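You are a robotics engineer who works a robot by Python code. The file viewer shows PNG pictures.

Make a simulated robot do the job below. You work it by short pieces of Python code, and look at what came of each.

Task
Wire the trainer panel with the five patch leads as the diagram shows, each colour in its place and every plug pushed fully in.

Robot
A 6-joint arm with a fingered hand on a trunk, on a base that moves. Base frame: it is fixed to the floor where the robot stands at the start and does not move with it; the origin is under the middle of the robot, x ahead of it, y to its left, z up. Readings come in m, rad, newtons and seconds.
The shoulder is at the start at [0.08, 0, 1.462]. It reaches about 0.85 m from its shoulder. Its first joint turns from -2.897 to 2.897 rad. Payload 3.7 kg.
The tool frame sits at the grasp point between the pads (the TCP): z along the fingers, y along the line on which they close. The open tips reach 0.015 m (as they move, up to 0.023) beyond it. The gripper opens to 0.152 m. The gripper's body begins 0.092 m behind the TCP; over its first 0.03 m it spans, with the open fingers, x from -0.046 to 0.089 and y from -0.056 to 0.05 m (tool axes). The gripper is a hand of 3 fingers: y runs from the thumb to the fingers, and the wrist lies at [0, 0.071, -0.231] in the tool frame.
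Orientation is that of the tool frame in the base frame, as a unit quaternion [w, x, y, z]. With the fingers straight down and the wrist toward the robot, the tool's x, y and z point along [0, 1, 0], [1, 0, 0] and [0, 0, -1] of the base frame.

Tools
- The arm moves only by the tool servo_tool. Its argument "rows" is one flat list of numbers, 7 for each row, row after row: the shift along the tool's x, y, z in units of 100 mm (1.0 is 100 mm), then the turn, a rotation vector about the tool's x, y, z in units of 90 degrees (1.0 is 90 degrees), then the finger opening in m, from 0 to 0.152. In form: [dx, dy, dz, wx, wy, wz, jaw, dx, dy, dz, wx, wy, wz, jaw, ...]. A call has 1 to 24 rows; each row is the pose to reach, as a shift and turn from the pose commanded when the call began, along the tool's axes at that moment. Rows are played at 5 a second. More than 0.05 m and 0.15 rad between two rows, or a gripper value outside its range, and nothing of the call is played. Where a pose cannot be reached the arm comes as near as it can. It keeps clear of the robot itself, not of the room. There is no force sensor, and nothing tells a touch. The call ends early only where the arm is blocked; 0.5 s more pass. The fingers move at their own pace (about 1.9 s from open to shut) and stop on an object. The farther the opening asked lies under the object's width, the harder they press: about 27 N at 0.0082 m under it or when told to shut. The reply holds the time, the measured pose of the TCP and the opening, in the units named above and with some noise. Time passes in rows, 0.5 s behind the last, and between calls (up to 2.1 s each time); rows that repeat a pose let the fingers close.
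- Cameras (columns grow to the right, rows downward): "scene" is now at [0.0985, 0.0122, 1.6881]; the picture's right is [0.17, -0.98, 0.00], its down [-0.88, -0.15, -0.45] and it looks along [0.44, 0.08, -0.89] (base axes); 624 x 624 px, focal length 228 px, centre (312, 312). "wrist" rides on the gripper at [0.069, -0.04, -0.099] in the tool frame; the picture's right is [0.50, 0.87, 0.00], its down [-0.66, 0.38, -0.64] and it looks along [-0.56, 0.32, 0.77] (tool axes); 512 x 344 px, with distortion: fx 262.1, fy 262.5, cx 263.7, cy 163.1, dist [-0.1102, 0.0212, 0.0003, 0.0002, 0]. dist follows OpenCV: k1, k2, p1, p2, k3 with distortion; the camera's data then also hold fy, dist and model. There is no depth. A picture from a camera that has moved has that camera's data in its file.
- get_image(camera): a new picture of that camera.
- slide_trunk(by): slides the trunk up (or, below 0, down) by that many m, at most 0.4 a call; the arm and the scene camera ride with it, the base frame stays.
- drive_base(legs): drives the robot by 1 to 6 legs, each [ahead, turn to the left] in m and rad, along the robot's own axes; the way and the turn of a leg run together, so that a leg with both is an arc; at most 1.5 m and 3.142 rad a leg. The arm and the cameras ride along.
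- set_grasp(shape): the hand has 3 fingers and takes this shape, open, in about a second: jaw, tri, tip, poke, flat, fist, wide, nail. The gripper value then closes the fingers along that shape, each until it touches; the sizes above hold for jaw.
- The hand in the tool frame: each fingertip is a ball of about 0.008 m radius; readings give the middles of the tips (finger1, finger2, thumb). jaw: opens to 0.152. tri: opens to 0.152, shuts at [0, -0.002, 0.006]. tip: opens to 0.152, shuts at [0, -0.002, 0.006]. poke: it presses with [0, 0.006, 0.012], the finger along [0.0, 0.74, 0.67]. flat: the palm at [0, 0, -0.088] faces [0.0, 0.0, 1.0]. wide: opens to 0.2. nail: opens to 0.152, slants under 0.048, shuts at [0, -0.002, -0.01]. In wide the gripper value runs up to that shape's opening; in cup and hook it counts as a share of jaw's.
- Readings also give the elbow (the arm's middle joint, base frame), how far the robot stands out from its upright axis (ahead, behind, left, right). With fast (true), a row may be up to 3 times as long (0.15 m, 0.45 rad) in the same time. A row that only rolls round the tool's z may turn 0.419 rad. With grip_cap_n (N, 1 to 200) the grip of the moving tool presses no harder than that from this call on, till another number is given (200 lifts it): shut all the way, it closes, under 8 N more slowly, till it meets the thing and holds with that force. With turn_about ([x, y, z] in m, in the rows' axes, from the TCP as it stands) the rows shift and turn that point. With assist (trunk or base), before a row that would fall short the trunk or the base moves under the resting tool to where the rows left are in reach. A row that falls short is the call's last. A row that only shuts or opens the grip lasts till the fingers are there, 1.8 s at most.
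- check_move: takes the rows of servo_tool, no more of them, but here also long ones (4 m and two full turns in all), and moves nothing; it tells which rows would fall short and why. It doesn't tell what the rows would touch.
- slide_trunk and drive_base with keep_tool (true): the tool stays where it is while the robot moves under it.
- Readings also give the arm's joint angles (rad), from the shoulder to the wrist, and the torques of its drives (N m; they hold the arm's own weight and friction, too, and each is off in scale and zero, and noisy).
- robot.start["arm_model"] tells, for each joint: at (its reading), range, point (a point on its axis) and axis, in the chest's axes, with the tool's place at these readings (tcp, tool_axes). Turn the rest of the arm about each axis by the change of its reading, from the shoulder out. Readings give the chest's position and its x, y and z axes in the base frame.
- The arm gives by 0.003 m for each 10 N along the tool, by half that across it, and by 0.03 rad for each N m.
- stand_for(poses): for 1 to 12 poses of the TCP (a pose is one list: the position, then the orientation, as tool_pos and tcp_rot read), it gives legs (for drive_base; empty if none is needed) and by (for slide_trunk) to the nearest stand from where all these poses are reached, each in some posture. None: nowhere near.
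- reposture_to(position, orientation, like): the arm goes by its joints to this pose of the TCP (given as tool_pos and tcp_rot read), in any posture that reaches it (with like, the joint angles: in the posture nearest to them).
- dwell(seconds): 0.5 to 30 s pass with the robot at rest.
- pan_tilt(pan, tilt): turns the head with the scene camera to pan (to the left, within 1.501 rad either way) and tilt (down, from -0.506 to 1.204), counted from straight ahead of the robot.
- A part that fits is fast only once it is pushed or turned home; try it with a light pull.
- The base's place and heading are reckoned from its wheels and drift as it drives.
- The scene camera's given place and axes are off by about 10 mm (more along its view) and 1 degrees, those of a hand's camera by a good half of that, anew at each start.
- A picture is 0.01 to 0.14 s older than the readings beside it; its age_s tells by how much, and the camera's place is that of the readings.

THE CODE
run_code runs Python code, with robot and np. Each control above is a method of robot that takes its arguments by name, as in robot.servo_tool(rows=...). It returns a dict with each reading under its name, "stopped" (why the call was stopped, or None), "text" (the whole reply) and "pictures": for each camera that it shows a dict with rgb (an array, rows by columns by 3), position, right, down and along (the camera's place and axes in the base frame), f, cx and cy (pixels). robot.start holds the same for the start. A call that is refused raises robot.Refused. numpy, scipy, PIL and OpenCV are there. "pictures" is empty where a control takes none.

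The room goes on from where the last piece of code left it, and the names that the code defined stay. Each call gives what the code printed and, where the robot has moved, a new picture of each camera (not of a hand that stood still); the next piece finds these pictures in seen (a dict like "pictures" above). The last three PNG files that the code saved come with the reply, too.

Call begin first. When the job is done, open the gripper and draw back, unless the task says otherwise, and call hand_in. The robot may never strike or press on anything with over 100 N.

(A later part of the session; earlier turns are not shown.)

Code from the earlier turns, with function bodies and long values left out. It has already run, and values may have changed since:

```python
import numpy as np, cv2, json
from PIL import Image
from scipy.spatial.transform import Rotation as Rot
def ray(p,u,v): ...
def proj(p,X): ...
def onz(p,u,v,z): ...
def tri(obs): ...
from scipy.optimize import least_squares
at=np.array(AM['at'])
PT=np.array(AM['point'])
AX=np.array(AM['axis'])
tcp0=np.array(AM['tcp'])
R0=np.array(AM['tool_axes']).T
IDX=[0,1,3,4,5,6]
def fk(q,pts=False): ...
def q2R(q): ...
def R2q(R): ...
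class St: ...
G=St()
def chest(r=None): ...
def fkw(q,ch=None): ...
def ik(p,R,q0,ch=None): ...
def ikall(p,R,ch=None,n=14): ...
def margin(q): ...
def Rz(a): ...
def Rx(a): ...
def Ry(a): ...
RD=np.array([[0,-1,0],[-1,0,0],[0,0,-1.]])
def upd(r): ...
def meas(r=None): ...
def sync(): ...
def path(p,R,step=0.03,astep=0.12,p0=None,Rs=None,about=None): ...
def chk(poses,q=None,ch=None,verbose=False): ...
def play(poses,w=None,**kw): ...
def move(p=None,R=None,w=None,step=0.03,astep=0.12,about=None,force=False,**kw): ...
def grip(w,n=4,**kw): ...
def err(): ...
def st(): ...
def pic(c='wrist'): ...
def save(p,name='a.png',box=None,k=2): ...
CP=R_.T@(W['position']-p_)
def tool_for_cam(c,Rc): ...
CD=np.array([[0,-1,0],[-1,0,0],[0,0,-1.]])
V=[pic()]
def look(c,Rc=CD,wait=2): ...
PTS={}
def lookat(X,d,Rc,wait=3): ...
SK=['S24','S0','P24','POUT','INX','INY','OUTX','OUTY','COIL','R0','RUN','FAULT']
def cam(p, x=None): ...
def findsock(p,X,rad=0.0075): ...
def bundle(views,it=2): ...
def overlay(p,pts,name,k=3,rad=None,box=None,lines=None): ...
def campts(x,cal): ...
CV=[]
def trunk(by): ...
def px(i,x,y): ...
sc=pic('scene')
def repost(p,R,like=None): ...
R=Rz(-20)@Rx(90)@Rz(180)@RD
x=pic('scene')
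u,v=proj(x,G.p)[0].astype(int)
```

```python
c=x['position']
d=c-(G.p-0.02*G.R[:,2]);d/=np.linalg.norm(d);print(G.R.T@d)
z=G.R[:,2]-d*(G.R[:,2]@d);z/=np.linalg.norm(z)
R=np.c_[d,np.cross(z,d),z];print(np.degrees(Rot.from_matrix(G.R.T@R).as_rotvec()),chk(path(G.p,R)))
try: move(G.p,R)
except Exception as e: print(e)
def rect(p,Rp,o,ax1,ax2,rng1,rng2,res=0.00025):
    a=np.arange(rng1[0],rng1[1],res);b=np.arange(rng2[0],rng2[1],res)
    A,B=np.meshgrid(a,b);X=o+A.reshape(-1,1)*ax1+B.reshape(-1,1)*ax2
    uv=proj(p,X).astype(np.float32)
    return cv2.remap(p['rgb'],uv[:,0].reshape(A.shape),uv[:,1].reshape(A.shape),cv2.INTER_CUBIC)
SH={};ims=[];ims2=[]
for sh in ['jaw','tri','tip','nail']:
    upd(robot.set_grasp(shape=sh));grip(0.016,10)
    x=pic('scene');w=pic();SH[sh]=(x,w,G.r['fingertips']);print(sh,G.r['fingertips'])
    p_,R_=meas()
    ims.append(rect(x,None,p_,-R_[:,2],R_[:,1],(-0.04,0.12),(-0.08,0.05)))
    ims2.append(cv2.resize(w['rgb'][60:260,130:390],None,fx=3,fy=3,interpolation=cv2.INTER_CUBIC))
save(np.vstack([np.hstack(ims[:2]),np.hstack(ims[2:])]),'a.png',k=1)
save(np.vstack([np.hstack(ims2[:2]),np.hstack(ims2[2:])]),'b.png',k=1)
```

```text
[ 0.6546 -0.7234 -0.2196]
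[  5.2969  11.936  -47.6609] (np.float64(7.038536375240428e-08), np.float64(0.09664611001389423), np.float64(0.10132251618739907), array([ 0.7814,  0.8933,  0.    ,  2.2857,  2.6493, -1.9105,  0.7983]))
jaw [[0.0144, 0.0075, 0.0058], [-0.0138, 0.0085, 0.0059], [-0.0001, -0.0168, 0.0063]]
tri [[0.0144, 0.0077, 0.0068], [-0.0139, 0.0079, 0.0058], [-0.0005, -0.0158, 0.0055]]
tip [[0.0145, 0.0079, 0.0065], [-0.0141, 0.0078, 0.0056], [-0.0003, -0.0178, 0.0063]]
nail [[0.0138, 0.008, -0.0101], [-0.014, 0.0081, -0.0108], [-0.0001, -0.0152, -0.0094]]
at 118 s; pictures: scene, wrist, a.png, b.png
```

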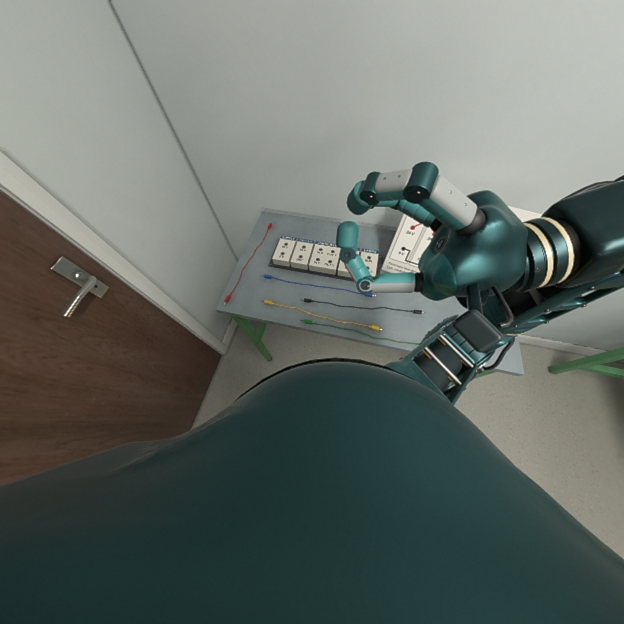

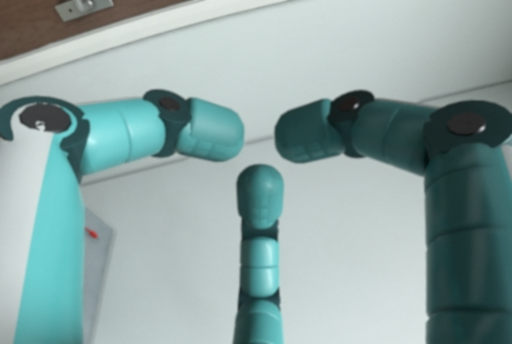

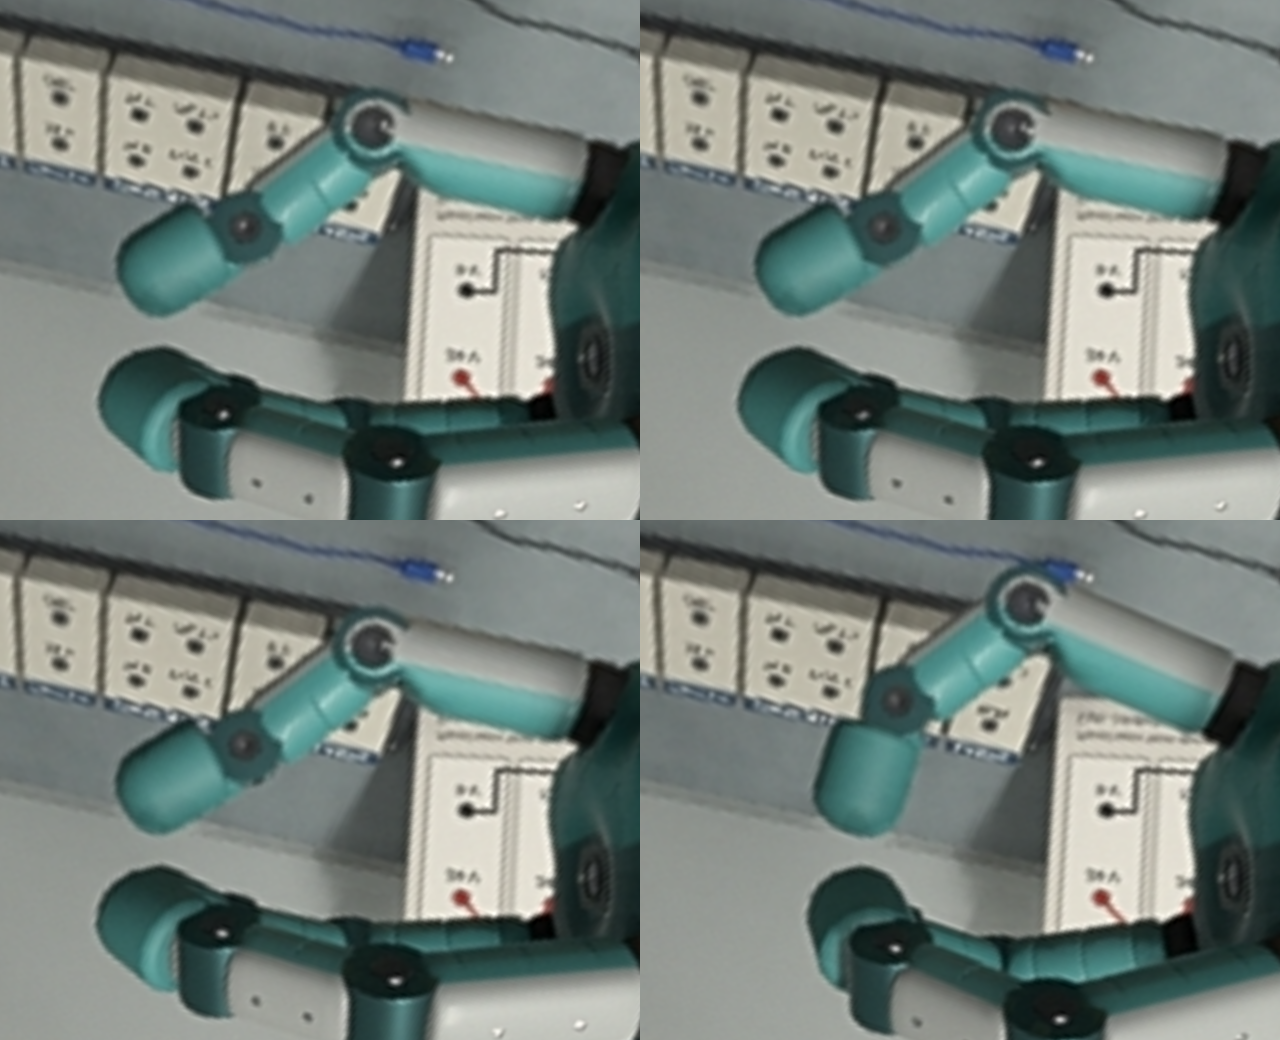

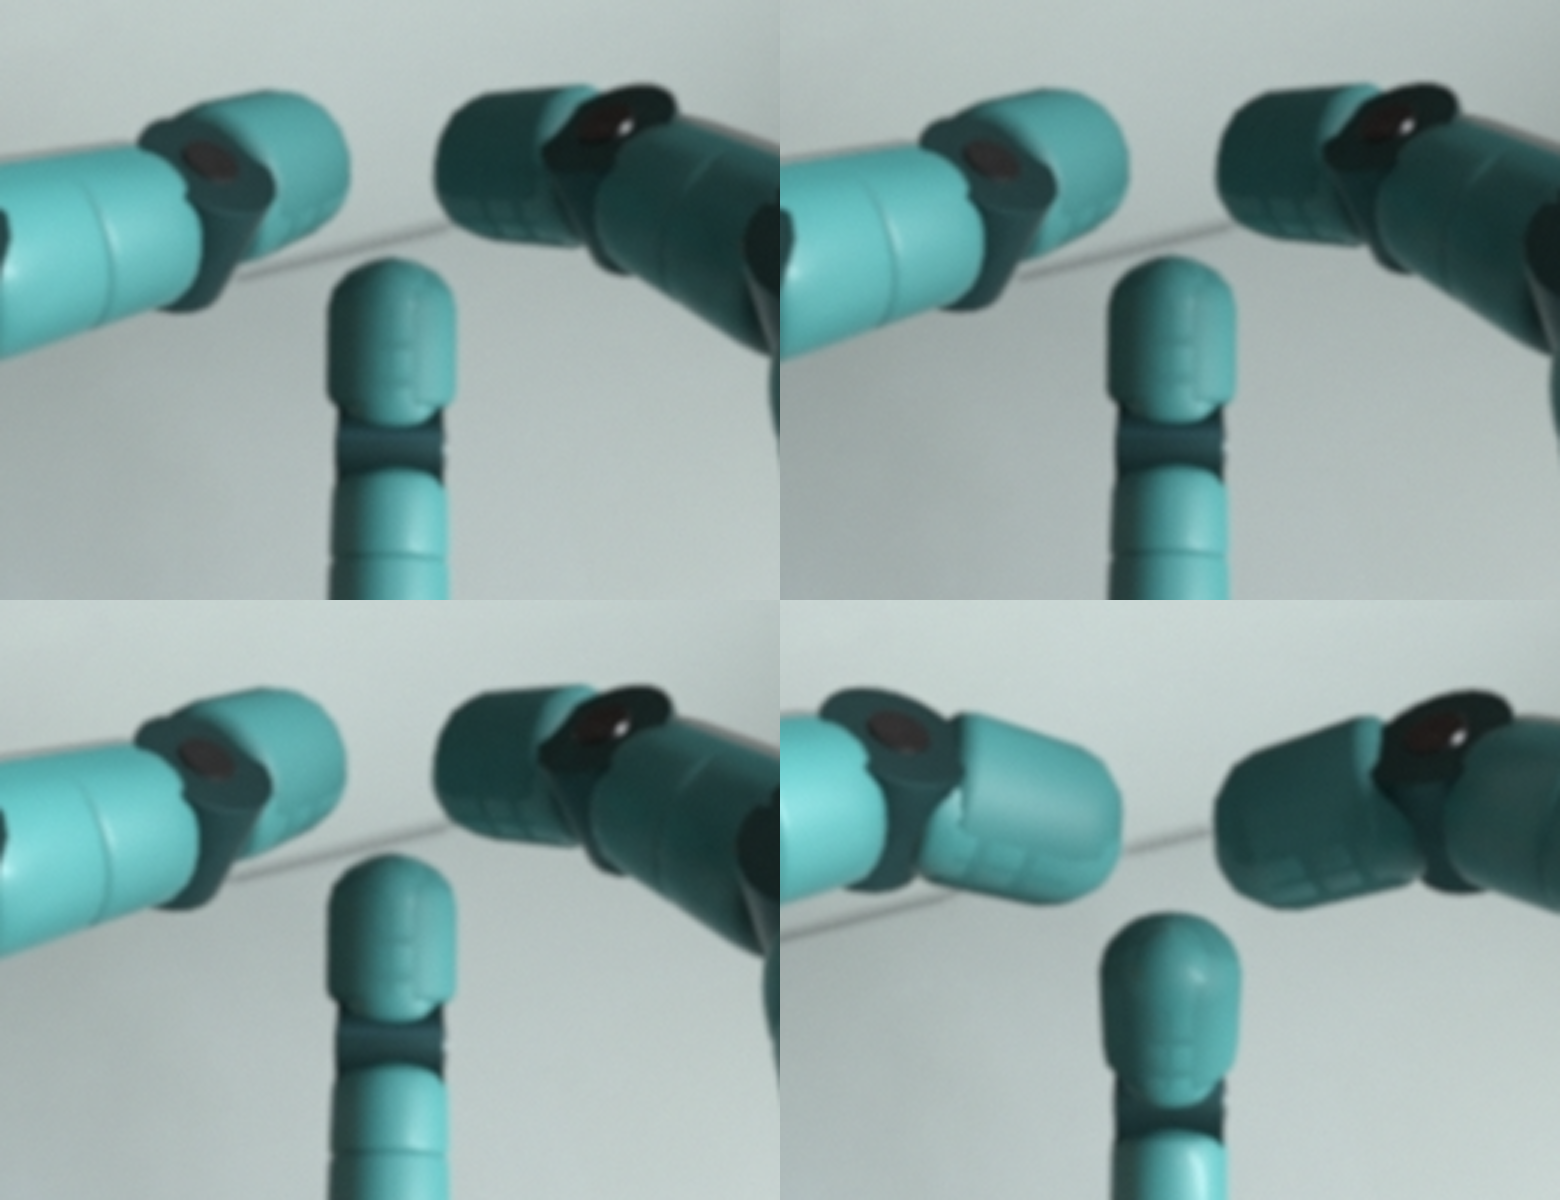

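```python
upd(robot.set_grasp(shape='jaw'));grip(0.08,3)
FD={'T':np.array([0,-1,0.]),'F1':np.array([0.8660254,0.5,0]),'F2':np.array([-0.8660254,0.5,0])}
UP=np.array([0,0,1.])
def Rzu(z,u,f):
    f=FD[f];A=np.c_[f,np.cross([0,0,1.],f),[0,0,1.]];B=np.c_[u,np.cross(z,u),z];return B@A.T
def hv(az): return np.array([np.cos(np.radians(az)),np.sin(np.radians(az)),0])
def Rpick(az,th,f):
    t=np.radians(th);a=hv(az);return Rzu(np.sin(t)*a-np.cos(t)*UP,np.cos(t)*a+np.sin(t)*UP,f)
def Rins(az,ph,f):
    t=np.radians(ph);l=hv(az);return Rzu(-np.sin(t)*l-np.cos(t)*UP,np.cos(t)*l-np.sin(t)*UP,f)
PL={'bL':(0.592,0.298,88),'bR':(0.575,-0.092,-92),'yL':(0.482,0.267,88),'yR':(0.45,-0.125,-92),'kL':(0.512,0.126,88),'kR':(0.53,-0.27,-92),'gL':(0.435,0.11,88),'gR':(0.41,-0.285,-92),'rF':(0.86,0.35,-5),'rN':(0.47,0.40,178)}
for h in [1.42,1.25]:
  ch=(np.array([0,0,h]),np.eye(3))
  for k,(x_,y_,az) in PL.items():
    print(h,k,{f:[(q.round(1)[IDX].tolist(),round(margin(q),2)) for q in ikall(np.array([x_,y_,0.812]),Rpick(az,55,f),ch,5)] for f in ['T','F1']})
  for k in ['S24','RUN']:
   for az in [150,180,210]:
    print(h,k,az,{f:[(q.round(1)[IDX].tolist(),round(margin(q),2)) for q in ikall(PTS[k]+[0,0,0.02],Rins(az,35,f),ch,5)] for f in ['T','F1']})
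```

```text
1.42 bL {'T': [], 'F1': []}
1.42 bR {'T': [], 'F1': []}
1.42 yL {'T': [], 'F1': []}
1.42 yR {'T': [], 'F1': [([-0.1, 0.1, 1.1, 2.3, 0.8, -0.2], np.float64(0.11)), ([-0.1, 0.1, 1.1, -0.8, -0.8, 2.9], np.float64(0.09))]}
1.42 kL {'T': [], 'F1': []}
1.42 kR {'T': [], 'F1': [([0.2, 0.6, 0.4, -0.9, -0.4, 2.9], np.float64(0.11)), ([0.2, 0.7, 0.0, -1.5, -0.3, -2.8], np.float64(0.01)), ([0.2, 0.7, 0.0, 1.7, 0.3, 0.3], np.float64(0.01))]}
1.42 gL {'T': [], 'F1': []}
1.42 gR {'T': [], 'F1': [([0.4, 0.1, 1.2, -0.4, -0.6, 2.2], np.float64(0.76)), ([0.4, 0.1, 1.2, 2.7, 0.6, -0.9], np.float64(0.15))]}
1.42 rF {'T': [], 'F1': []}
1.42 rN {'T': [], 'F1': []}
1.42 S24 150 {'T': [], 'F1': []}
1.42 S24 180 {'T': [], 'F1': []}
1.42 S24 210 {'T': [], 'F1': []}
1.42 RUN 150 {'T': [], 'F1': []}
1.42 RUN 180 {'T': [], 'F1': []}
1.42 RUN 210 {'T': [], 'F1': []}
1.25 bL {'T': [], 'F1': []}
1.25 bR {'T': [], 'F1': [([-0.2, 0.5, 1.3, -0.6, -1.3, 2.6], np.float64(0.42))]}
1.25 yL {'T': [([-0.1, 0.3, 1.2, 1.7, -1.4, 1.5], np.float64(0.56))], 'F1': []}
1.25 yR {'T': [([-0.3, 0.3, 1.2, -1.6, -1.9, -1.5], np.float64(0.13))], 'F1': [([-0.1, 0.1, 1.9, -0.6, -1.4, 2.4], np.float64(0.56))]}
1.25 kL {'T': [([0.2, 0.5, 1.0, 1.6, -1.8, 1.4], np.float64(0.22))], 'F1': []}
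1.25 kR {'T': [([0.1, 0.6, 0.8, -1.7, -1.5, -1.3], np.float64(0.47))], 'F1': [([0.2, 0.3, 1.5, -0.4, -1.1, 2.1], np.float64(0.86))]}
1.25 gL {'T': [([0.3, 0.2, 1.4, 1.7, -1.9, 1.6], np.float64(0.14))], 'F1': []}
1.25 gR {'T': [([0.2, 0.1, 1.5, -1.7, -1.4, -1.6], np.float64(0.57))], 'F1': [([0.4, 0.0, 1.9, -0.2, -1.2, 2.0], np.float64(0.64))]}
1.25 rF {'T': [], 'F1': []}
1.25 rN {'T': [], 'F1': []}
1.25 S24 150 {'T': [], 'F1': []}
1.25 S24 180 {'T': [], 'F1': []}
1.25 S24 210 {'T': [], 'F1': [([-0.4, 0.8, 0.9, -0.8, -0.8, -1.7], np.float64(0.85)), ([-0.4, 0.8, 0.9, 2.4, 0.8, 1.5], np.float64(0.16))]}
1.25 RUN 150 {'T': [([0.1, 1.0, 0.6, 0.0, -1.7, 0.5], np.float64(0.26))], 'F1': [([-0.1, 0.8, 0.9, -1.1, -1.4, -1.2], np.float64(0.62))]}
1.25 RUN 180 {'T': [([0.1, 1.0, 0.7, -0.0, -1.8, -0.1], np.float64(0.21))], 'F1': [([0.0, 0.6, 1.3, -0.7, -1.0, -1.8], np.float64(1.01))]}
1.25 RUN 210 {'T': [([0.2, 1.1, 0.4, -0.1, -1.6, -0.7], np.float64(0.39))], 'F1': [([0.2, 0.6, 1.3, 0.1, -0.8, -2.7], np.float64(0.35))]}
at 122 s; pictures: scene, wrist
```

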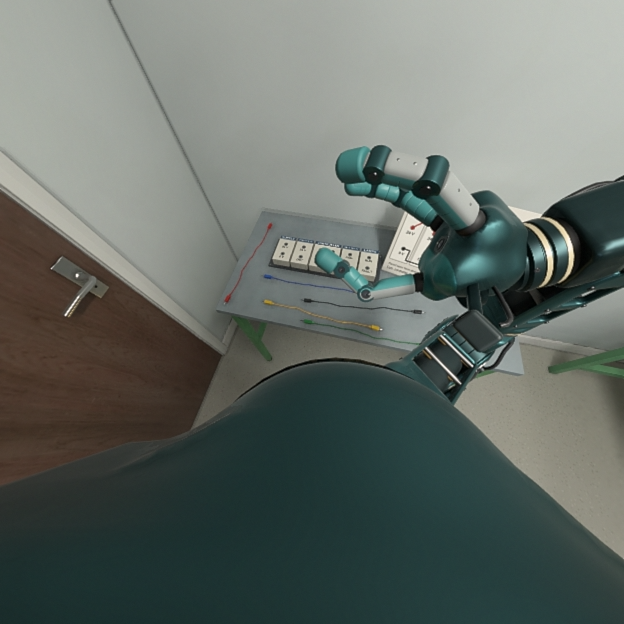

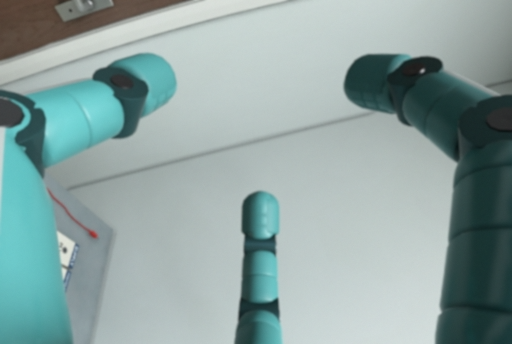

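```python
AXn=AX/np.maximum(np.linalg.norm(AX,axis=1,keepdims=True),1e-9)
def rot(a,t):
    K=np.array([[0,-a[2],a[1]],[a[2],0,-a[0]],[-a[1],a[0],0]]);return np.eye(3)+np.sin(t)*K+(1-np.cos(t))*K@K
def pk1(w,u,v):
    u=u-w*(w@u);v=v-w*(w@v);return np.arctan2(w@np.cross(u,v),u@v)
wrap=lambda a:(a+np.pi)%(2*np.pi)-np.pi
SHO=PT[1];ELB=PT[3];WRI=PT[5];WT=R0.T@(WRI-tcp0)
L1=np.linalg.norm(ELB-SHO);L2=np.linalg.norm(WRI-ELB)
e0=np.arccos((ELB-SHO)@(WRI-ELB)/L1/L2)
def aik(p,R,ch=None):
    c,C=ch or chest();p=C.T@(p-c);R=C.T@R
    w=p+R@WT-SHO;d=np.linalg.norm(w)
    ce=(d*d-L1*L1-L2*L2)/(2*L1*L2)
    if abs(ce)>1: return []
    d4=np.arccos(ce)-e0
    sg=np.sign(AXn[3]@np.cross(ELB-SHO,WRI-ELB));d4*=sg
    R4=rot(AXn[3],d4);w1=ELB-SHO+R4@(WRI-ELB)
    d1=pk1(AXn[0],WRI-SHO,w);R1=rot(AXn[0],d1)
    d2=pk1(AXn[1],w1,R1.T@w);R2=rot(AXn[1],d2)
    M=(R1@R2@R4).T@R@R0.T
    a,b,u=AXn[4],AXn[5],AXn[6];v=M@u
    ab=a@b;al=(ab*(b@u)-a@v)/(ab*ab-1);be=(ab*(a@v)-b@u)/(ab*ab-1);cr=np.cross(a,b)
    g2=(1-al*al-be*be-2*al*be*ab)/(cr@cr);out=[]
    for s_ in (1,-1):
        z=al*a+be*b+s_*np.sqrt(max(g2,0))*cr
        d6=pk1(b,u,z);d5=pk1(a,z,v);N=(rot(a,d5)@rot(b,d6)).T@M
        d7=pk1(u,b,N@b)
        out.append(wrap(at+np.array([d1,d2,0,d4,d5,d6,d7])))
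    return out
def best(p,R,ch=None):
    o=aik(p,R,ch)
    if not o: return None,-9
    q=max(o,key=margin2);return q,margin2(q)
def margin2(q): return min(margin(q),q[3]-0.45)
p_,R_=meas();print(aik(p_,R_),G.r['joint angles'])
def CH(x,y,h,hd=0): return (np.array([x,y,h]),Rz(hd))
for k,(x_,y_,az) in PL.items():
    print(k)
    for h in [1.35,1.28,1.22,1.16]:
        print('  ',h,[round(best(np.array([x_,y_,0.812]),Rpick(az,52,'T'),CH(bx,0,h))[1],2).item() if best(np.array([x_,y_,0.812]),Rpick(az,52,'T'),CH(bx,0,h))[0] is not None else None for bx in [0,0.05,0.1,0.15,0.2]])
for k in ['S24','S0','INX','OUTY','RUN']:
    print(k)
    for h in [1.35,1.28,1.22,1.16]:
        print('  ',h,[round(float(best(PTS[k]+[0,0,0.02],Rins(180,38,'T'),CH(bx,0,h))[1]),2) for bx in [0,0.05,0.1,0.15,0.2]])
```

```text
[array([ 0.781 ,  0.8921,  0.    ,  2.2779,  2.652 , -1.9165,  0.7942]), array([ 0.781 ,  0.8921,  0.    ,  2.2779, -0.4895,  1.9165, -2.3474])] [0.778, 0.89, 0.0, 2.281, 2.649, -1.915, 0.796]
bL
   1.35 [None, None, None, 0.41, 0.67]
   1.28 [None, 0.14, 0.58, 0.67, 0.71]
   1.22 [0.03, 0.57, 0.65, 0.68, 0.71]
   1.16 [0.47, 0.63, 0.65, 0.67, 0.64]
bR
   1.35 [None, None, None, 0.07, 0.0]
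   1.28 [None, None, 0.08, 0.04, -0.01]
   1.22 [None, 0.11, 0.09, 0.05, 0.0]
   1.16 [0.14, 0.13, 0.11, 0.08, 0.04]
yL
   1.35 [0.07, 0.5, 0.59, 0.62, 0.66]
   1.28 [0.57, 0.59, 0.61, 0.64, 0.68]
   1.22 [0.58, 0.6, 0.62, 0.63, 0.51]
   1.16 [0.58, 0.59, 0.59, 0.44, 0.31]
yR
   1.35 [0.15, 0.11, 0.06, -0.0, -0.1]
   1.28 [0.14, 0.1, 0.05, -0.01, -0.11]
   1.22 [0.15, 0.12, 0.07, 0.01, -0.09]
   1.16 [0.17, 0.15, 0.11, 0.05, -0.04]
kL
   1.35 [None, 0.19, 0.18, 0.13, 0.06]
   1.28 [0.24, 0.21, 0.17, 0.12, 0.06]
   1.22 [0.24, 0.22, 0.19, 0.14, 0.07]
   1.16 [0.26, 0.24, 0.21, 0.17, 0.11]
kR
   1.35 [None, None, 0.41, 0.53, 0.56]
   1.28 [0.14, 0.5, 0.52, 0.54, 0.57]
   1.22 [0.5, 0.51, 0.53, 0.55, 0.58]
   1.16 [0.5, 0.52, 0.53, 0.55, 0.48]
gL
   1.35 [0.16, 0.11, 0.04, -0.04, -0.17]
   1.28 [0.15, 0.1, 0.04, -0.06, -0.19]
   1.22 [0.16, 0.12, 0.05, -0.04, -0.17]
   1.16 [0.19, 0.15, 0.09, 0.01, -0.11]
gR
   1.35 [0.52, 0.59, 0.63, 0.69, 0.78]
   1.28 [0.57, 0.61, 0.65, 0.71, 0.65]
   1.22 [0.58, 0.61, 0.63, 0.51, 0.41]
   1.16 [0.58, 0.58, 0.43, 0.3, 0.2]
rF
   1.35 [None, None, None, None, None]
   1.28 [None, None, None, None, None]
   1.22 [None, None, None, None, -0.07]
   1.16 [None, None, None, None, 0.43]
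rN
   1.35 [None, None, None, None, None]
   1.28 [None, None, None, None, None]
   1.22 [None, None, None, None, None]
   1.16 [None, None, None, None, None]
S24
   1.35 [-9.0, -9.0, 0.23, 0.28, 0.17]
   1.28 [-9.0, -0.18, 0.19, 0.04, -0.07]
   1.22 [-9.0, 0.23, 0.0, -0.14, -0.26]
   1.16 [-9.0, 0.05, -0.16, -0.3, -0.42]
S0
   1.35 [-9.0, 0.21, 0.28, 0.17, 0.09]
   1.28 [-9.0, 0.19, 0.04, -0.07, -0.15]
   1.22 [0.24, 0.01, -0.14, -0.25, -0.34]
   1.16 [0.06, -0.15, -0.3, -0.42, -0.52]
INX
   1.35 [-9.0, 0.34, 0.23, 0.12, 0.04]
   1.28 [0.04, 0.15, -0.01, -0.12, -0.21]
   1.22 [0.19, -0.04, -0.19, -0.31, -0.41]
   1.16 [0.02, -0.19, -0.35, -0.48, -0.6]
OUTY
   1.35 [0.36, 0.2, 0.09, 0.02, -0.02]
   1.28 [0.11, -0.04, -0.14, -0.23, -0.29]
   1.22 [-0.07, -0.22, -0.34, -0.44, -0.52]
   1.16 [-0.23, -0.39, -0.52, -0.63, -0.74]
RUN
   1.35 [-9.0, 0.34, 0.19, 0.09, 0.02]
   1.28 [0.3, 0.09, -0.05, -0.15, -0.23]
   1.22 [0.1, -0.09, -0.23, -0.35, -0.44]
   1.16 [-0.06, -0.25, -0.4, -0.53, -0.64]
at 122 s; pictures: none, as the robot has not moved
```

```python
def chk(poses,q=None,ch=None,verbose=False):
    q=np.array(G.r['joint angles']) if q is None else q
    worst=0;mm=9;jump=0
    for p,R in poses:
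        o=aik(p,R,ch)
        if not o: return 1,-9,0,q
        q2=min(o,key=lambda a:np.abs(a-q).sum());jump=max(jump,np.abs(q2-q).max());q=q2;mm=min(mm,margin(q))
        if verbose: print(q.round(2))
    return (0 if mm>0.0 else 1),mm,jump,q
p,R=tool_for_cam([0.60,0.1,1.17],CD)
print(best(p,R))
repost(p,R,best(p,R)[0])
grip(0.152,5)
r=upd(robot.drive_base(legs=[[0.10,0]]));print(r['text']);sync()
```

```text
(array([-0.1067,  0.3722,  0.    ,  2.0827,  0.5066, -1.3613,  2.1582]), np.float64(0.48290152215694127))
t 124.9 pos [0.6037 0.0969 1.0417] err mm [ 0.4 -1.6 -1.3] deg [ 0.37 -0.19  0.07] w 0.0789 q [-0.105, 0.368, 0.0, 2.082, 0.511, -1.354, 2.155] chest [0.0004, 0.0004, 1.3222]
time_s: 128.8
tool_pos: [0.7048, 0.0982, 1.0434]
tcp_rot: [-0.09, 0.908, -0.243, 0.329]
width: 0.1519
shape: jaw
fingertips: [[0.0727, 0.0416, 0.006], [-0.0729, 0.0421, 0.0068], [-0.0001, -0.0856, 0.0064]]
joint angles: [-0.105, 0.374, 0.0, 2.079, 0.511, -1.36, 2.157]
joint torques: [0.74, 13.44, 0.56, 5.87, 0.18, 0.89, -0.06]
elbow: [0.3392, 0.0202, 1.0149]
trunk travel left (down, up): [-0.683, 0.157]
robot x, y, heading: [0.0992, 0.0029, -0.002]
stands out: [0.653, 0.268, 0.304, 0.304]
chest position: [0.101, 0.001, 1.3221]
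chest axes: [[1.0, 0.0006, 0.001], [-0.0006, 1.0, 0.0], [-0.001, 0.0, 1.0]]
head pan, tilt: [0.173, 1.105]
at 129 s; pictures: scene, wrist
```

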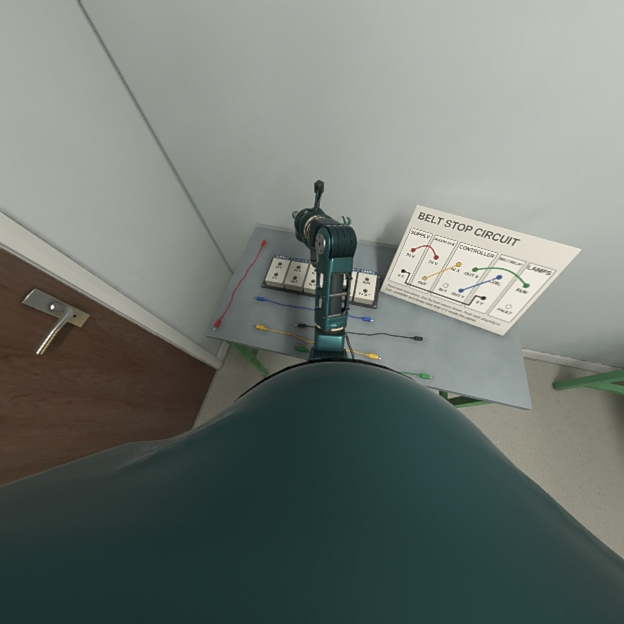

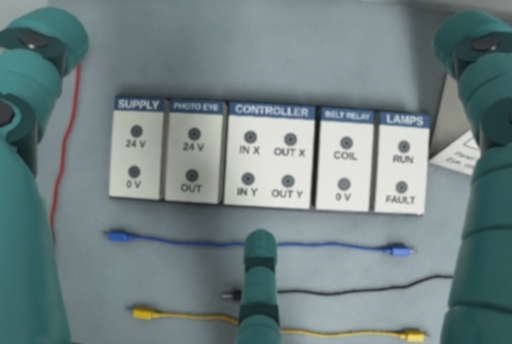

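```python
def fingerpts(p,R,w):
    r=w/2+0.008;P=[]
    for f in FD.values():
        P+= [f*(r+0.002)+[0,0,0.008],f*(r*0.6+0.022)+[0,0,-0.012],f*(r*0.55+0.046)+[0,0,-0.045],f*0.04+[0,0,-0.1]]
    P+=[CP,[0,0.071,-0.231]]
    return np.array(P)@R.T+p
n0=len(V)
grip(0.10,4)
C0=np.array([0.70,0.09,0.8436])
views=[(0,0,0,0.24),(0,0,25,0.23),(30,0,30,0.22),(55,0,20,0.22),(40,20,0,0.23),(30,-20,0,0.23),(60,0,-15,0.24),(20,0,-20,0.25),(-15,0,0,0.24),(-15,15,20,0.23),(0,-30,20,0.23)]
for yaw,tx,ty,d in views:
    Rc=Rx(tx)@Ry(ty)@Rz(yaw)@CD
    p,R=tool_for_cam(C0-d*Rc[:,2],Rc)
    low=fingerpts(p,R,0.10)[:,2].min()
    if low<0.875: p=p+[0,0,0.875-low]
    try:
        move(p,R);upd(robot.dwell(seconds=0.8));V.append(pic());print(len(V)-1,low.round(3),err()[0].round(1))
    except Exception as e: print(e)
ims=[v['rgb'] for v in V[n0:]]
while len(ims)%3: ims.append(ims[0]*0)
save(np.vstack([np.hstack(ims[i:i+3]) for i in range(0,len(ims),3)]),'a.png',k=1)
```

```text
10 0.912 [-0.4  1.4 -0.5]
11 0.912 [ 0.   0.9 -2.1]
12 0.901 [-0.2  0.8 -0.6]
not reachable e=1.0000 m=-9.00 j=0.00 q=[ 0.14  0.98  0.    0.49  1.15 -1.75  1.16]
13 0.89 [ 0.3  1.8 -0.2]
14 0.905 [1.2 0.8 1.4]
15 0.905 [-1.   0.   0.3]
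16 0.905 [ 0.   0.9 -0.6]
17 0.912 [ 0.8  0.1 -0.9]
18 0.911 [-0.2  1.8 -2. ]
19 0.903 [-0.6  1.3  0.6]
at 154 s; pictures: scene, wrist, a.png
```

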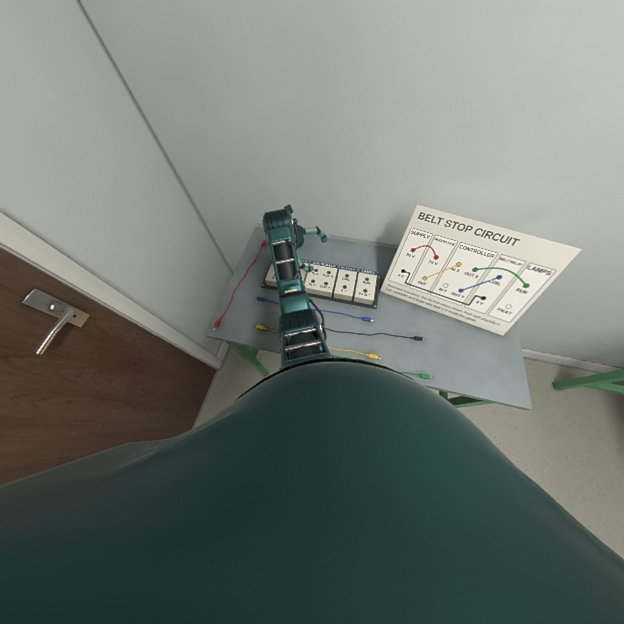

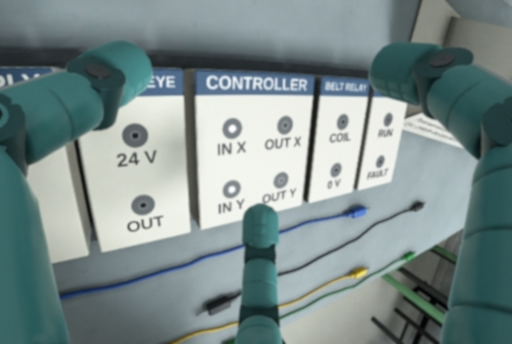

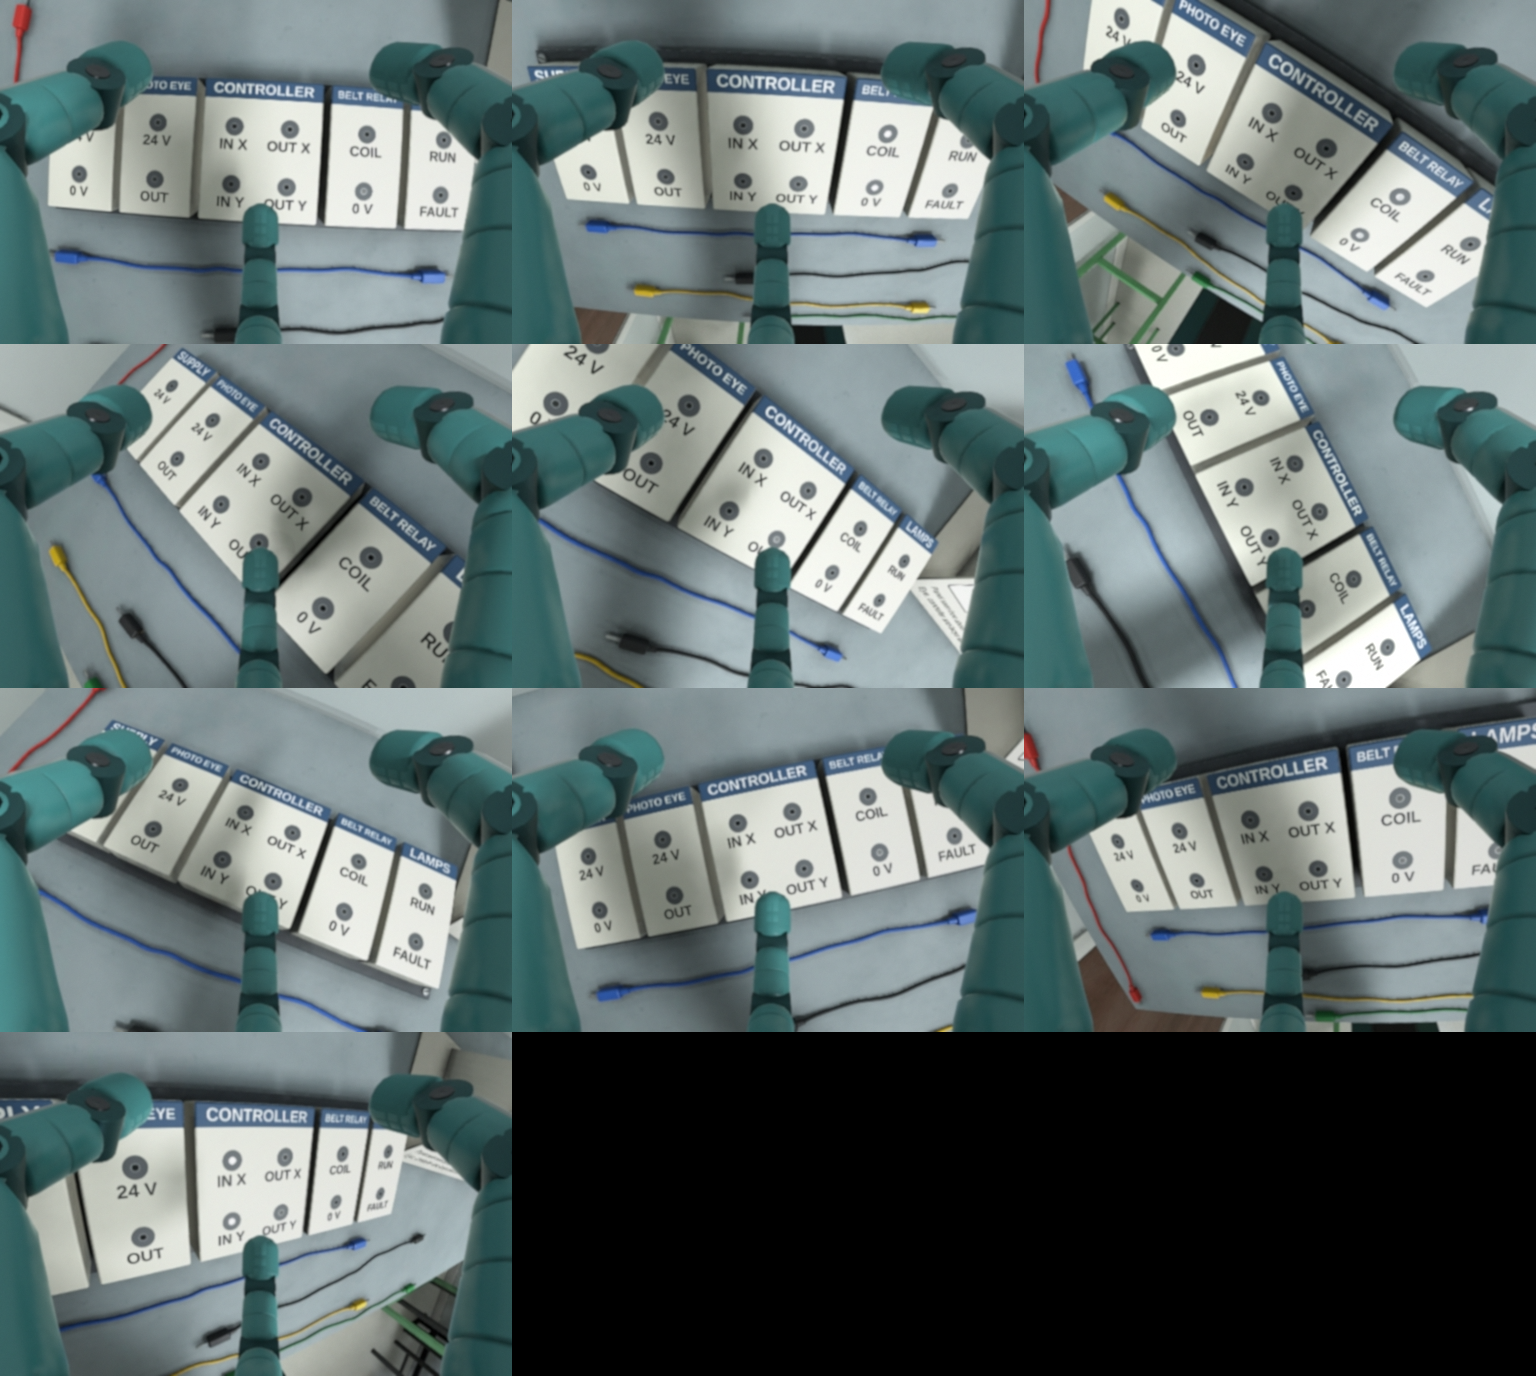

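```python
PTS0={k:v.copy() for k,v in PTS.items()};cal0=G.cal.copy()
bundle(list(range(10,20)),3)
for k in SK: print(k,((PTS[k]-PTS0[k])*1000).round(1))
print([round(np.linalg.norm(PTS[SK[i]]-PTS[SK[i+1]])*1000,2) for i in range(0,12,2)],[round(np.linalg.norm(PTS[SK[i]]-PTS[SK[i+2]])*1000,2) for i in range(0,10)])
u,v=proj(cam(V[13]),PTS['R0'])[0].astype(int);save(V[13],'a.png',box=(u-25,v-25,u+25,v+25),k=12)
u,v=proj(cam(V[19]),PTS['P24'])[0].astype(int);save(V[19],'b.png',box=(u-25,v-25,u+25,v+25),k=12)
```

```text
87 rms 0.6131336584306747 cal [1.0478 5.7851 0.4254] [-0.123   0.0833 -1.0992] rad 0.008322560121164852
10 9 [ 0.35 -1.47] [0.46 0.14]
11 10 [-0.44  0.64] [0.36 0.17]
12 10 [0.96 0.14] [0.73 0.22]
13 6 [ 1.09 -0.08] [0.36 0.29]
14 6 [-0.1   0.63] [0.07 0.27]
15 8 [-0.4  -0.37] [0.26 0.2 ]
16 10 [-0.18  0.1 ] [0.29 0.22]
17 9 [ 0.09 -0.18] [0.28 0.1 ]
18 10 [-0.15 -0.14] [0.25 0.14]
19 9 [-0.16  0.2 ] [0.22 0.14]
S24 [0.7319 0.2702 0.84  ]
S0 [0.6786 0.2704 0.8408]
P24 [0.7294 0.1892 0.8409]
POUT [0.6759 0.1908 0.8413]
INX [0.7267 0.1163 0.8413]
INY [0.6732 0.1181 0.8417]
OUTX [0.7248 0.0648 0.8413]
OUTY [0.6713 0.0669 0.8418]
COIL [ 0.7222 -0.0081  0.8412]
R0 [ 0.6686 -0.006   0.8415]
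RUN [ 0.7193 -0.0858  0.8416]
FAULT [ 0.6658 -0.0839  0.8416]
S24 [-1.7 16.4 -4. ]
S0 [-5.  13.8 -3.4]
P24 [-0.4  8.6 -3. ]
POUT [-4.   7.5 -2.8]
INX [ 0.5  3.7 -2.2]
INY [-3.1  2.9 -2.1]
OUTX [ 1.1  0.2 -2. ]
OUTY [-2.5 -0.3 -1.8]
COIL [ 1.9 -4.8 -1.9]
R0 [-1.6 -5.2 -2. ]
RUN [ 2.9 -9.2 -1.4]
FAULT [ -0.7 -10.1  -2. ]
[np.float64(53.27), np.float64(53.54), np.float64(53.53), np.float64(53.5), np.float64(53.56), np.float64(53.49)] [np.float64(81.02), np.float64(79.58), np.float64(72.94), np.float64(72.78), np.float64(51.53), np.float64(51.26), np.float64(73.0), np.float64(72.89), np.float64(77.7), np.float64(77.98)]
at 154 s; pictures: a.png, b.png
```

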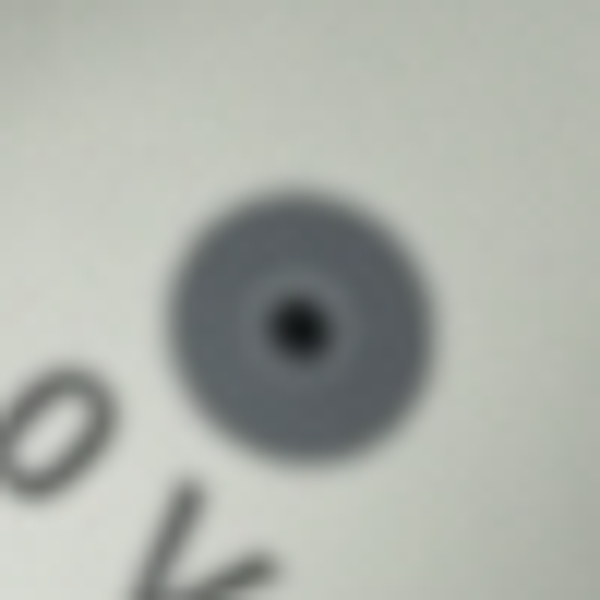

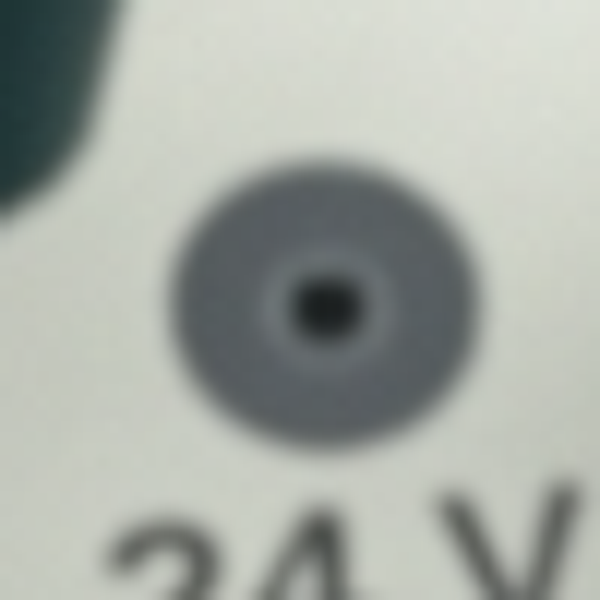

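```python
PTS1={k:v.copy() for k,v in PTS.items()};cal1=G.cal.copy()
ob=[]
for views,P,cl in [([0,1,2,4,5,6,7,8,9],PTS0,cal0),(range(10,20),PTS1,cal1)]:
    for i in views:
        for j,k in enumerate(SK):
            f=findsock(cam(V[i],cl),P[k])
            if f is not None: ob.append((i,j,f[0]))
vs=sorted(set(o[0] for o in ob))
OB={i:(np.array([o[1] for o in ob if o[0]==i]),np.array([o[2] for o in ob if o[0]==i])) for i in vs}
def F(x,full=False):
    cal=x[:6];P=x[6:42].reshape(-1,3);sh=x[42:46];pv=x[46:].reshape(-1,6);out=[]
    P2=(P-C0)@Rz(sh[3]).T+C0+sh[:3]
    for n,i in enumerate(vs):
        c=cam(V[i],cal+pv[n]);j,uv=OB[i]
        out.append((proj(c,(P if i<10 else P2)[j])-uv).ravel()/0.15)
    pr=np.r_[(pv[:,:3]/0.0008).ravel(),(pv[:,3:]/0.002).ravel(),cal[:3]/0.01,cal[3:]/0.015,sh[2]/0.0005]
    if full: return np.concatenate(out)*0.15,P,P2,pv
    return np.r_[np.concatenate(out),pr]
o=least_squares(F,np.r_[cal0,np.concatenate([PTS0[k] for k in SK]),np.zeros(4),np.zeros(6*len(vs))],loss='soft_l1',f_scale=2,x_scale='jac')
res,P,P2,pv=F(o.x,True)
cov=np.linalg.inv(o.jac.T@o.jac);sd=np.sqrt(np.diag(cov))
print('rms',res.std(),'cal',o.x[:3]*1000,np.degrees(o.x[3:6]),'sd',sd[:3]*1000,np.degrees(sd[3:6]),'shift',o.x[42:46])
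print(np.c_[vs,pv[:,:3]*1000,np.degrees(pv[:,3:])].round(2))
G.cal=o.x[:6].copy()
for j,k in enumerate(SK): PTS[k]=P2[j];print(k,P2[j])
print([round(float(np.linalg.norm(PTS[SK[i]]-PTS[SK[i+1]])*1000),2) for i in range(0,12,2)],[round(float(np.linalg.norm(PTS[SK[i]]-PTS[SK[i+2]])*1000),2) for i in range(0,10)])
```

```text
rms 0.0869922998251115 cal [ 1.3856  5.0922 15.7626] [-0.2091  0.068  -0.489 ] sd [0.6799 0.58   1.2269] [0.0867 0.0999 0.1039] shift [ 0.0004  0.0002 -0.0002  0.0078]
[[ 0.    0.25  0.45  1.3  -0.06  0.06  0.02]
 [ 1.    0.81 -0.04  0.29  0.02  0.02  0.06]
 [ 2.   -0.17 -0.85  0.06  0.03  0.05  0.02]
 [ 4.   -0.29  0.63 -1.27 -0.02 -0.12  0.01]
 [ 5.   -0.31 -0.36 -0.36  0.03 -0.03 -0.01]
 [ 6.    0.17 -0.38 -0.32 -0.03  0.04 -0.06]
 [ 7.   -0.55 -0.08 -0.63 -0.   -0.02  0.  ]
 [ 8.   -0.14  0.48  0.6  -0.05 -0.09 -0.01]
 [ 9.    0.54  0.15  0.32 -0.01  0.03  0.02]
 [10.    0.27 -1.39 -1.23  0.05 -0.03 -0.01]
 [11.   -0.19  0.68  0.31 -0.02 -0.09 -0.02]
 [12.    0.65  0.52  0.35  0.01 -0.01  0.02]
 [13.    0.31 -0.4   0.75  0.03  0.1   0.04]
 [14.    0.1   0.84  0.39 -0.04  0.02 -0.04]
 [15.   -0.38 -0.14 -0.78  0.    0.01 -0.03]
 [16.   -0.05 -0.15 -0.24  0.02 -0.02  0.06]
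 [17.   -0.33 -0.39  0.64  0.02  0.05  0.  ]
 [18.   -0.37 -0.   -0.23  0.02 -0.03 -0.02]
 [19.   -0.21  0.24 -0.06 -0.    0.03 -0.07]]
S24 [0.732  0.2542 0.8425]
S0 [0.6822 0.2566 0.8425]
P24 [0.7286 0.1816 0.8423]
POUT [0.6787 0.184  0.8423]
INX [0.7253 0.1138 0.8423]
INY [0.6755 0.1161 0.8424]
OUTX [0.7231 0.0659 0.8424]
OUTY [0.6732 0.0683 0.8424]
COIL [ 0.7199 -0.002   0.8423]
R0 [0.67   0.0004 0.8424]
RUN [ 0.7164 -0.0749  0.8423]
FAULT [ 0.6665 -0.0725  0.8424]
[49.86, 49.9, 49.89, 49.93, 49.94, 49.96] [72.69, 72.72, 67.89, 67.89, 47.93, 47.91, 67.97, 67.95, 72.97, 73.0]
at 154 s; pictures: none, as the robot has not moved
```

```python
PM=np.array([[x_,y_,0] for y_ in -np.cumsum([0,0.073,0.068,0.048,0.068,0.073]) for x_ in (0.025,-0.025)])
def fitpanel(P):
    def f(x): return (PM@Rz(x[3]).T+x[:3]-P).ravel()
    o=least_squares(f,[0.7,0.25,0.84,0]);return o.x
G.panel=fitpanel(np.array([PTS[k] for k in SK]));print(G.panel)
def setpanel(x):
    G.panel=np.array(x)
    for k,p in zip(SK,PM@Rz(x[3]).T+x[:3]): PTS[k]=p
setpanel(G.panel)
ZT=0.797
FM=np.ones((344,512),np.uint8)
cv2.fillPoly(FM,[np.array([[0,0],[75,0],[95,30],[85,70],[60,100],[45,170],[75,344],[0,344]]),np.array([[512,0],[440,0],[425,40],[445,90],[465,160],[438,344],[512,344]]),np.array([[238,222],[282,222],[288,344],[232,344]])],0)
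def topmap(views,name='map.png',xr=(0.33,1.0),yr=(-0.42,0.48),z=None,res=0.0006,marks=()):
    z=ZT+0.006 if z is None else z
    xs=np.arange(xr[1],xr[0],-res);ys=np.arange(yr[1],yr[0],-res)
    Y,X=np.meshgrid(ys,xs);P=np.c_[X.ravel(),Y.ravel(),np.full(X.size,z)]
    out=np.zeros(X.shape+(3,),np.uint8);bs=np.full(X.shape,9.)
    for v in views:
        c=cam(v);D=P-c['position'];zz=D@c['along'];ang=np.linalg.norm(D,axis=1)/np.maximum(zz,1e-6)
        uv=proj(c,P).astype(np.float32);u=uv[:,0].reshape(X.shape);w=uv[:,1].reshape(X.shape)
        ok=(cv2.remap(FM,u,w,cv2.INTER_NEAREST,borderValue=0)>0)&(ang.reshape(X.shape)<1.8)
        sc=np.linalg.norm(D[:,:2],axis=1).reshape(X.shape);m=ok&(sc<bs)
        im=cv2.remap(v['rgb'],u,w,cv2.INTER_CUBIC);im=np.clip(im*(135/np.median(v['rgb'][FM>0])),0,255).astype(np.uint8);out[m]=im[m];bs[m]=sc[m]
    for g in np.arange(-1,1.01,0.05):
        big=abs(round(g*10)-g*10)<1e-6
        if xr[0]<g<xr[1]:
            i=int((xr[1]-g)/res);out[i,::(3 if big else 9)]=255
            if big: cv2.putText(out,f'x{g:.1f}',(2,i-3),0,0.5,(255,255,0),1)
        if yr[0]<g<yr[1]:
            j=int((yr[1]-g)/res);out[::(3 if big else 9),j]=255
            if big: cv2.putText(out,f'y{g:.1f}',(j+2,14),0,0.5,(255,255,0),1)
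    for m in marks: cv2.circle(out,(int((yr[1]-m[1])/res),int((xr[1]-m[0])/res)),4,(255,0,255),1)
    Image.fromarray(out).save(name)
def goto(p,R,**kw):
    try: return move(p,R,**kw)
    except Exception as e:
        q,m=best(p,R);print('straight way fails; reposture',m)
        if m<0: raise
        repost(p,R,q)
def survey(cs,Rc=CD):
    out=[]
    if G.w<0.15: grip(0.152,6)
    for c in cs:
        p,R=tool_for_cam(c,Rc);goto(p,R);upd(robot.dwell(seconds=0.5));out.append(pic())
    return out
move(G.p+[0,0,0.06])
SV=survey([[0.74,0.25,1.17],[0.60,0.28,1.15],[0.58,0.05,1.15],[0.58,-0.2,1.15]]);topmap(SV)
```

```text
[ 0.7071  0.2558  0.8424 -2.7253]
at 167 s; pictures: scene, wrist, map.png
```

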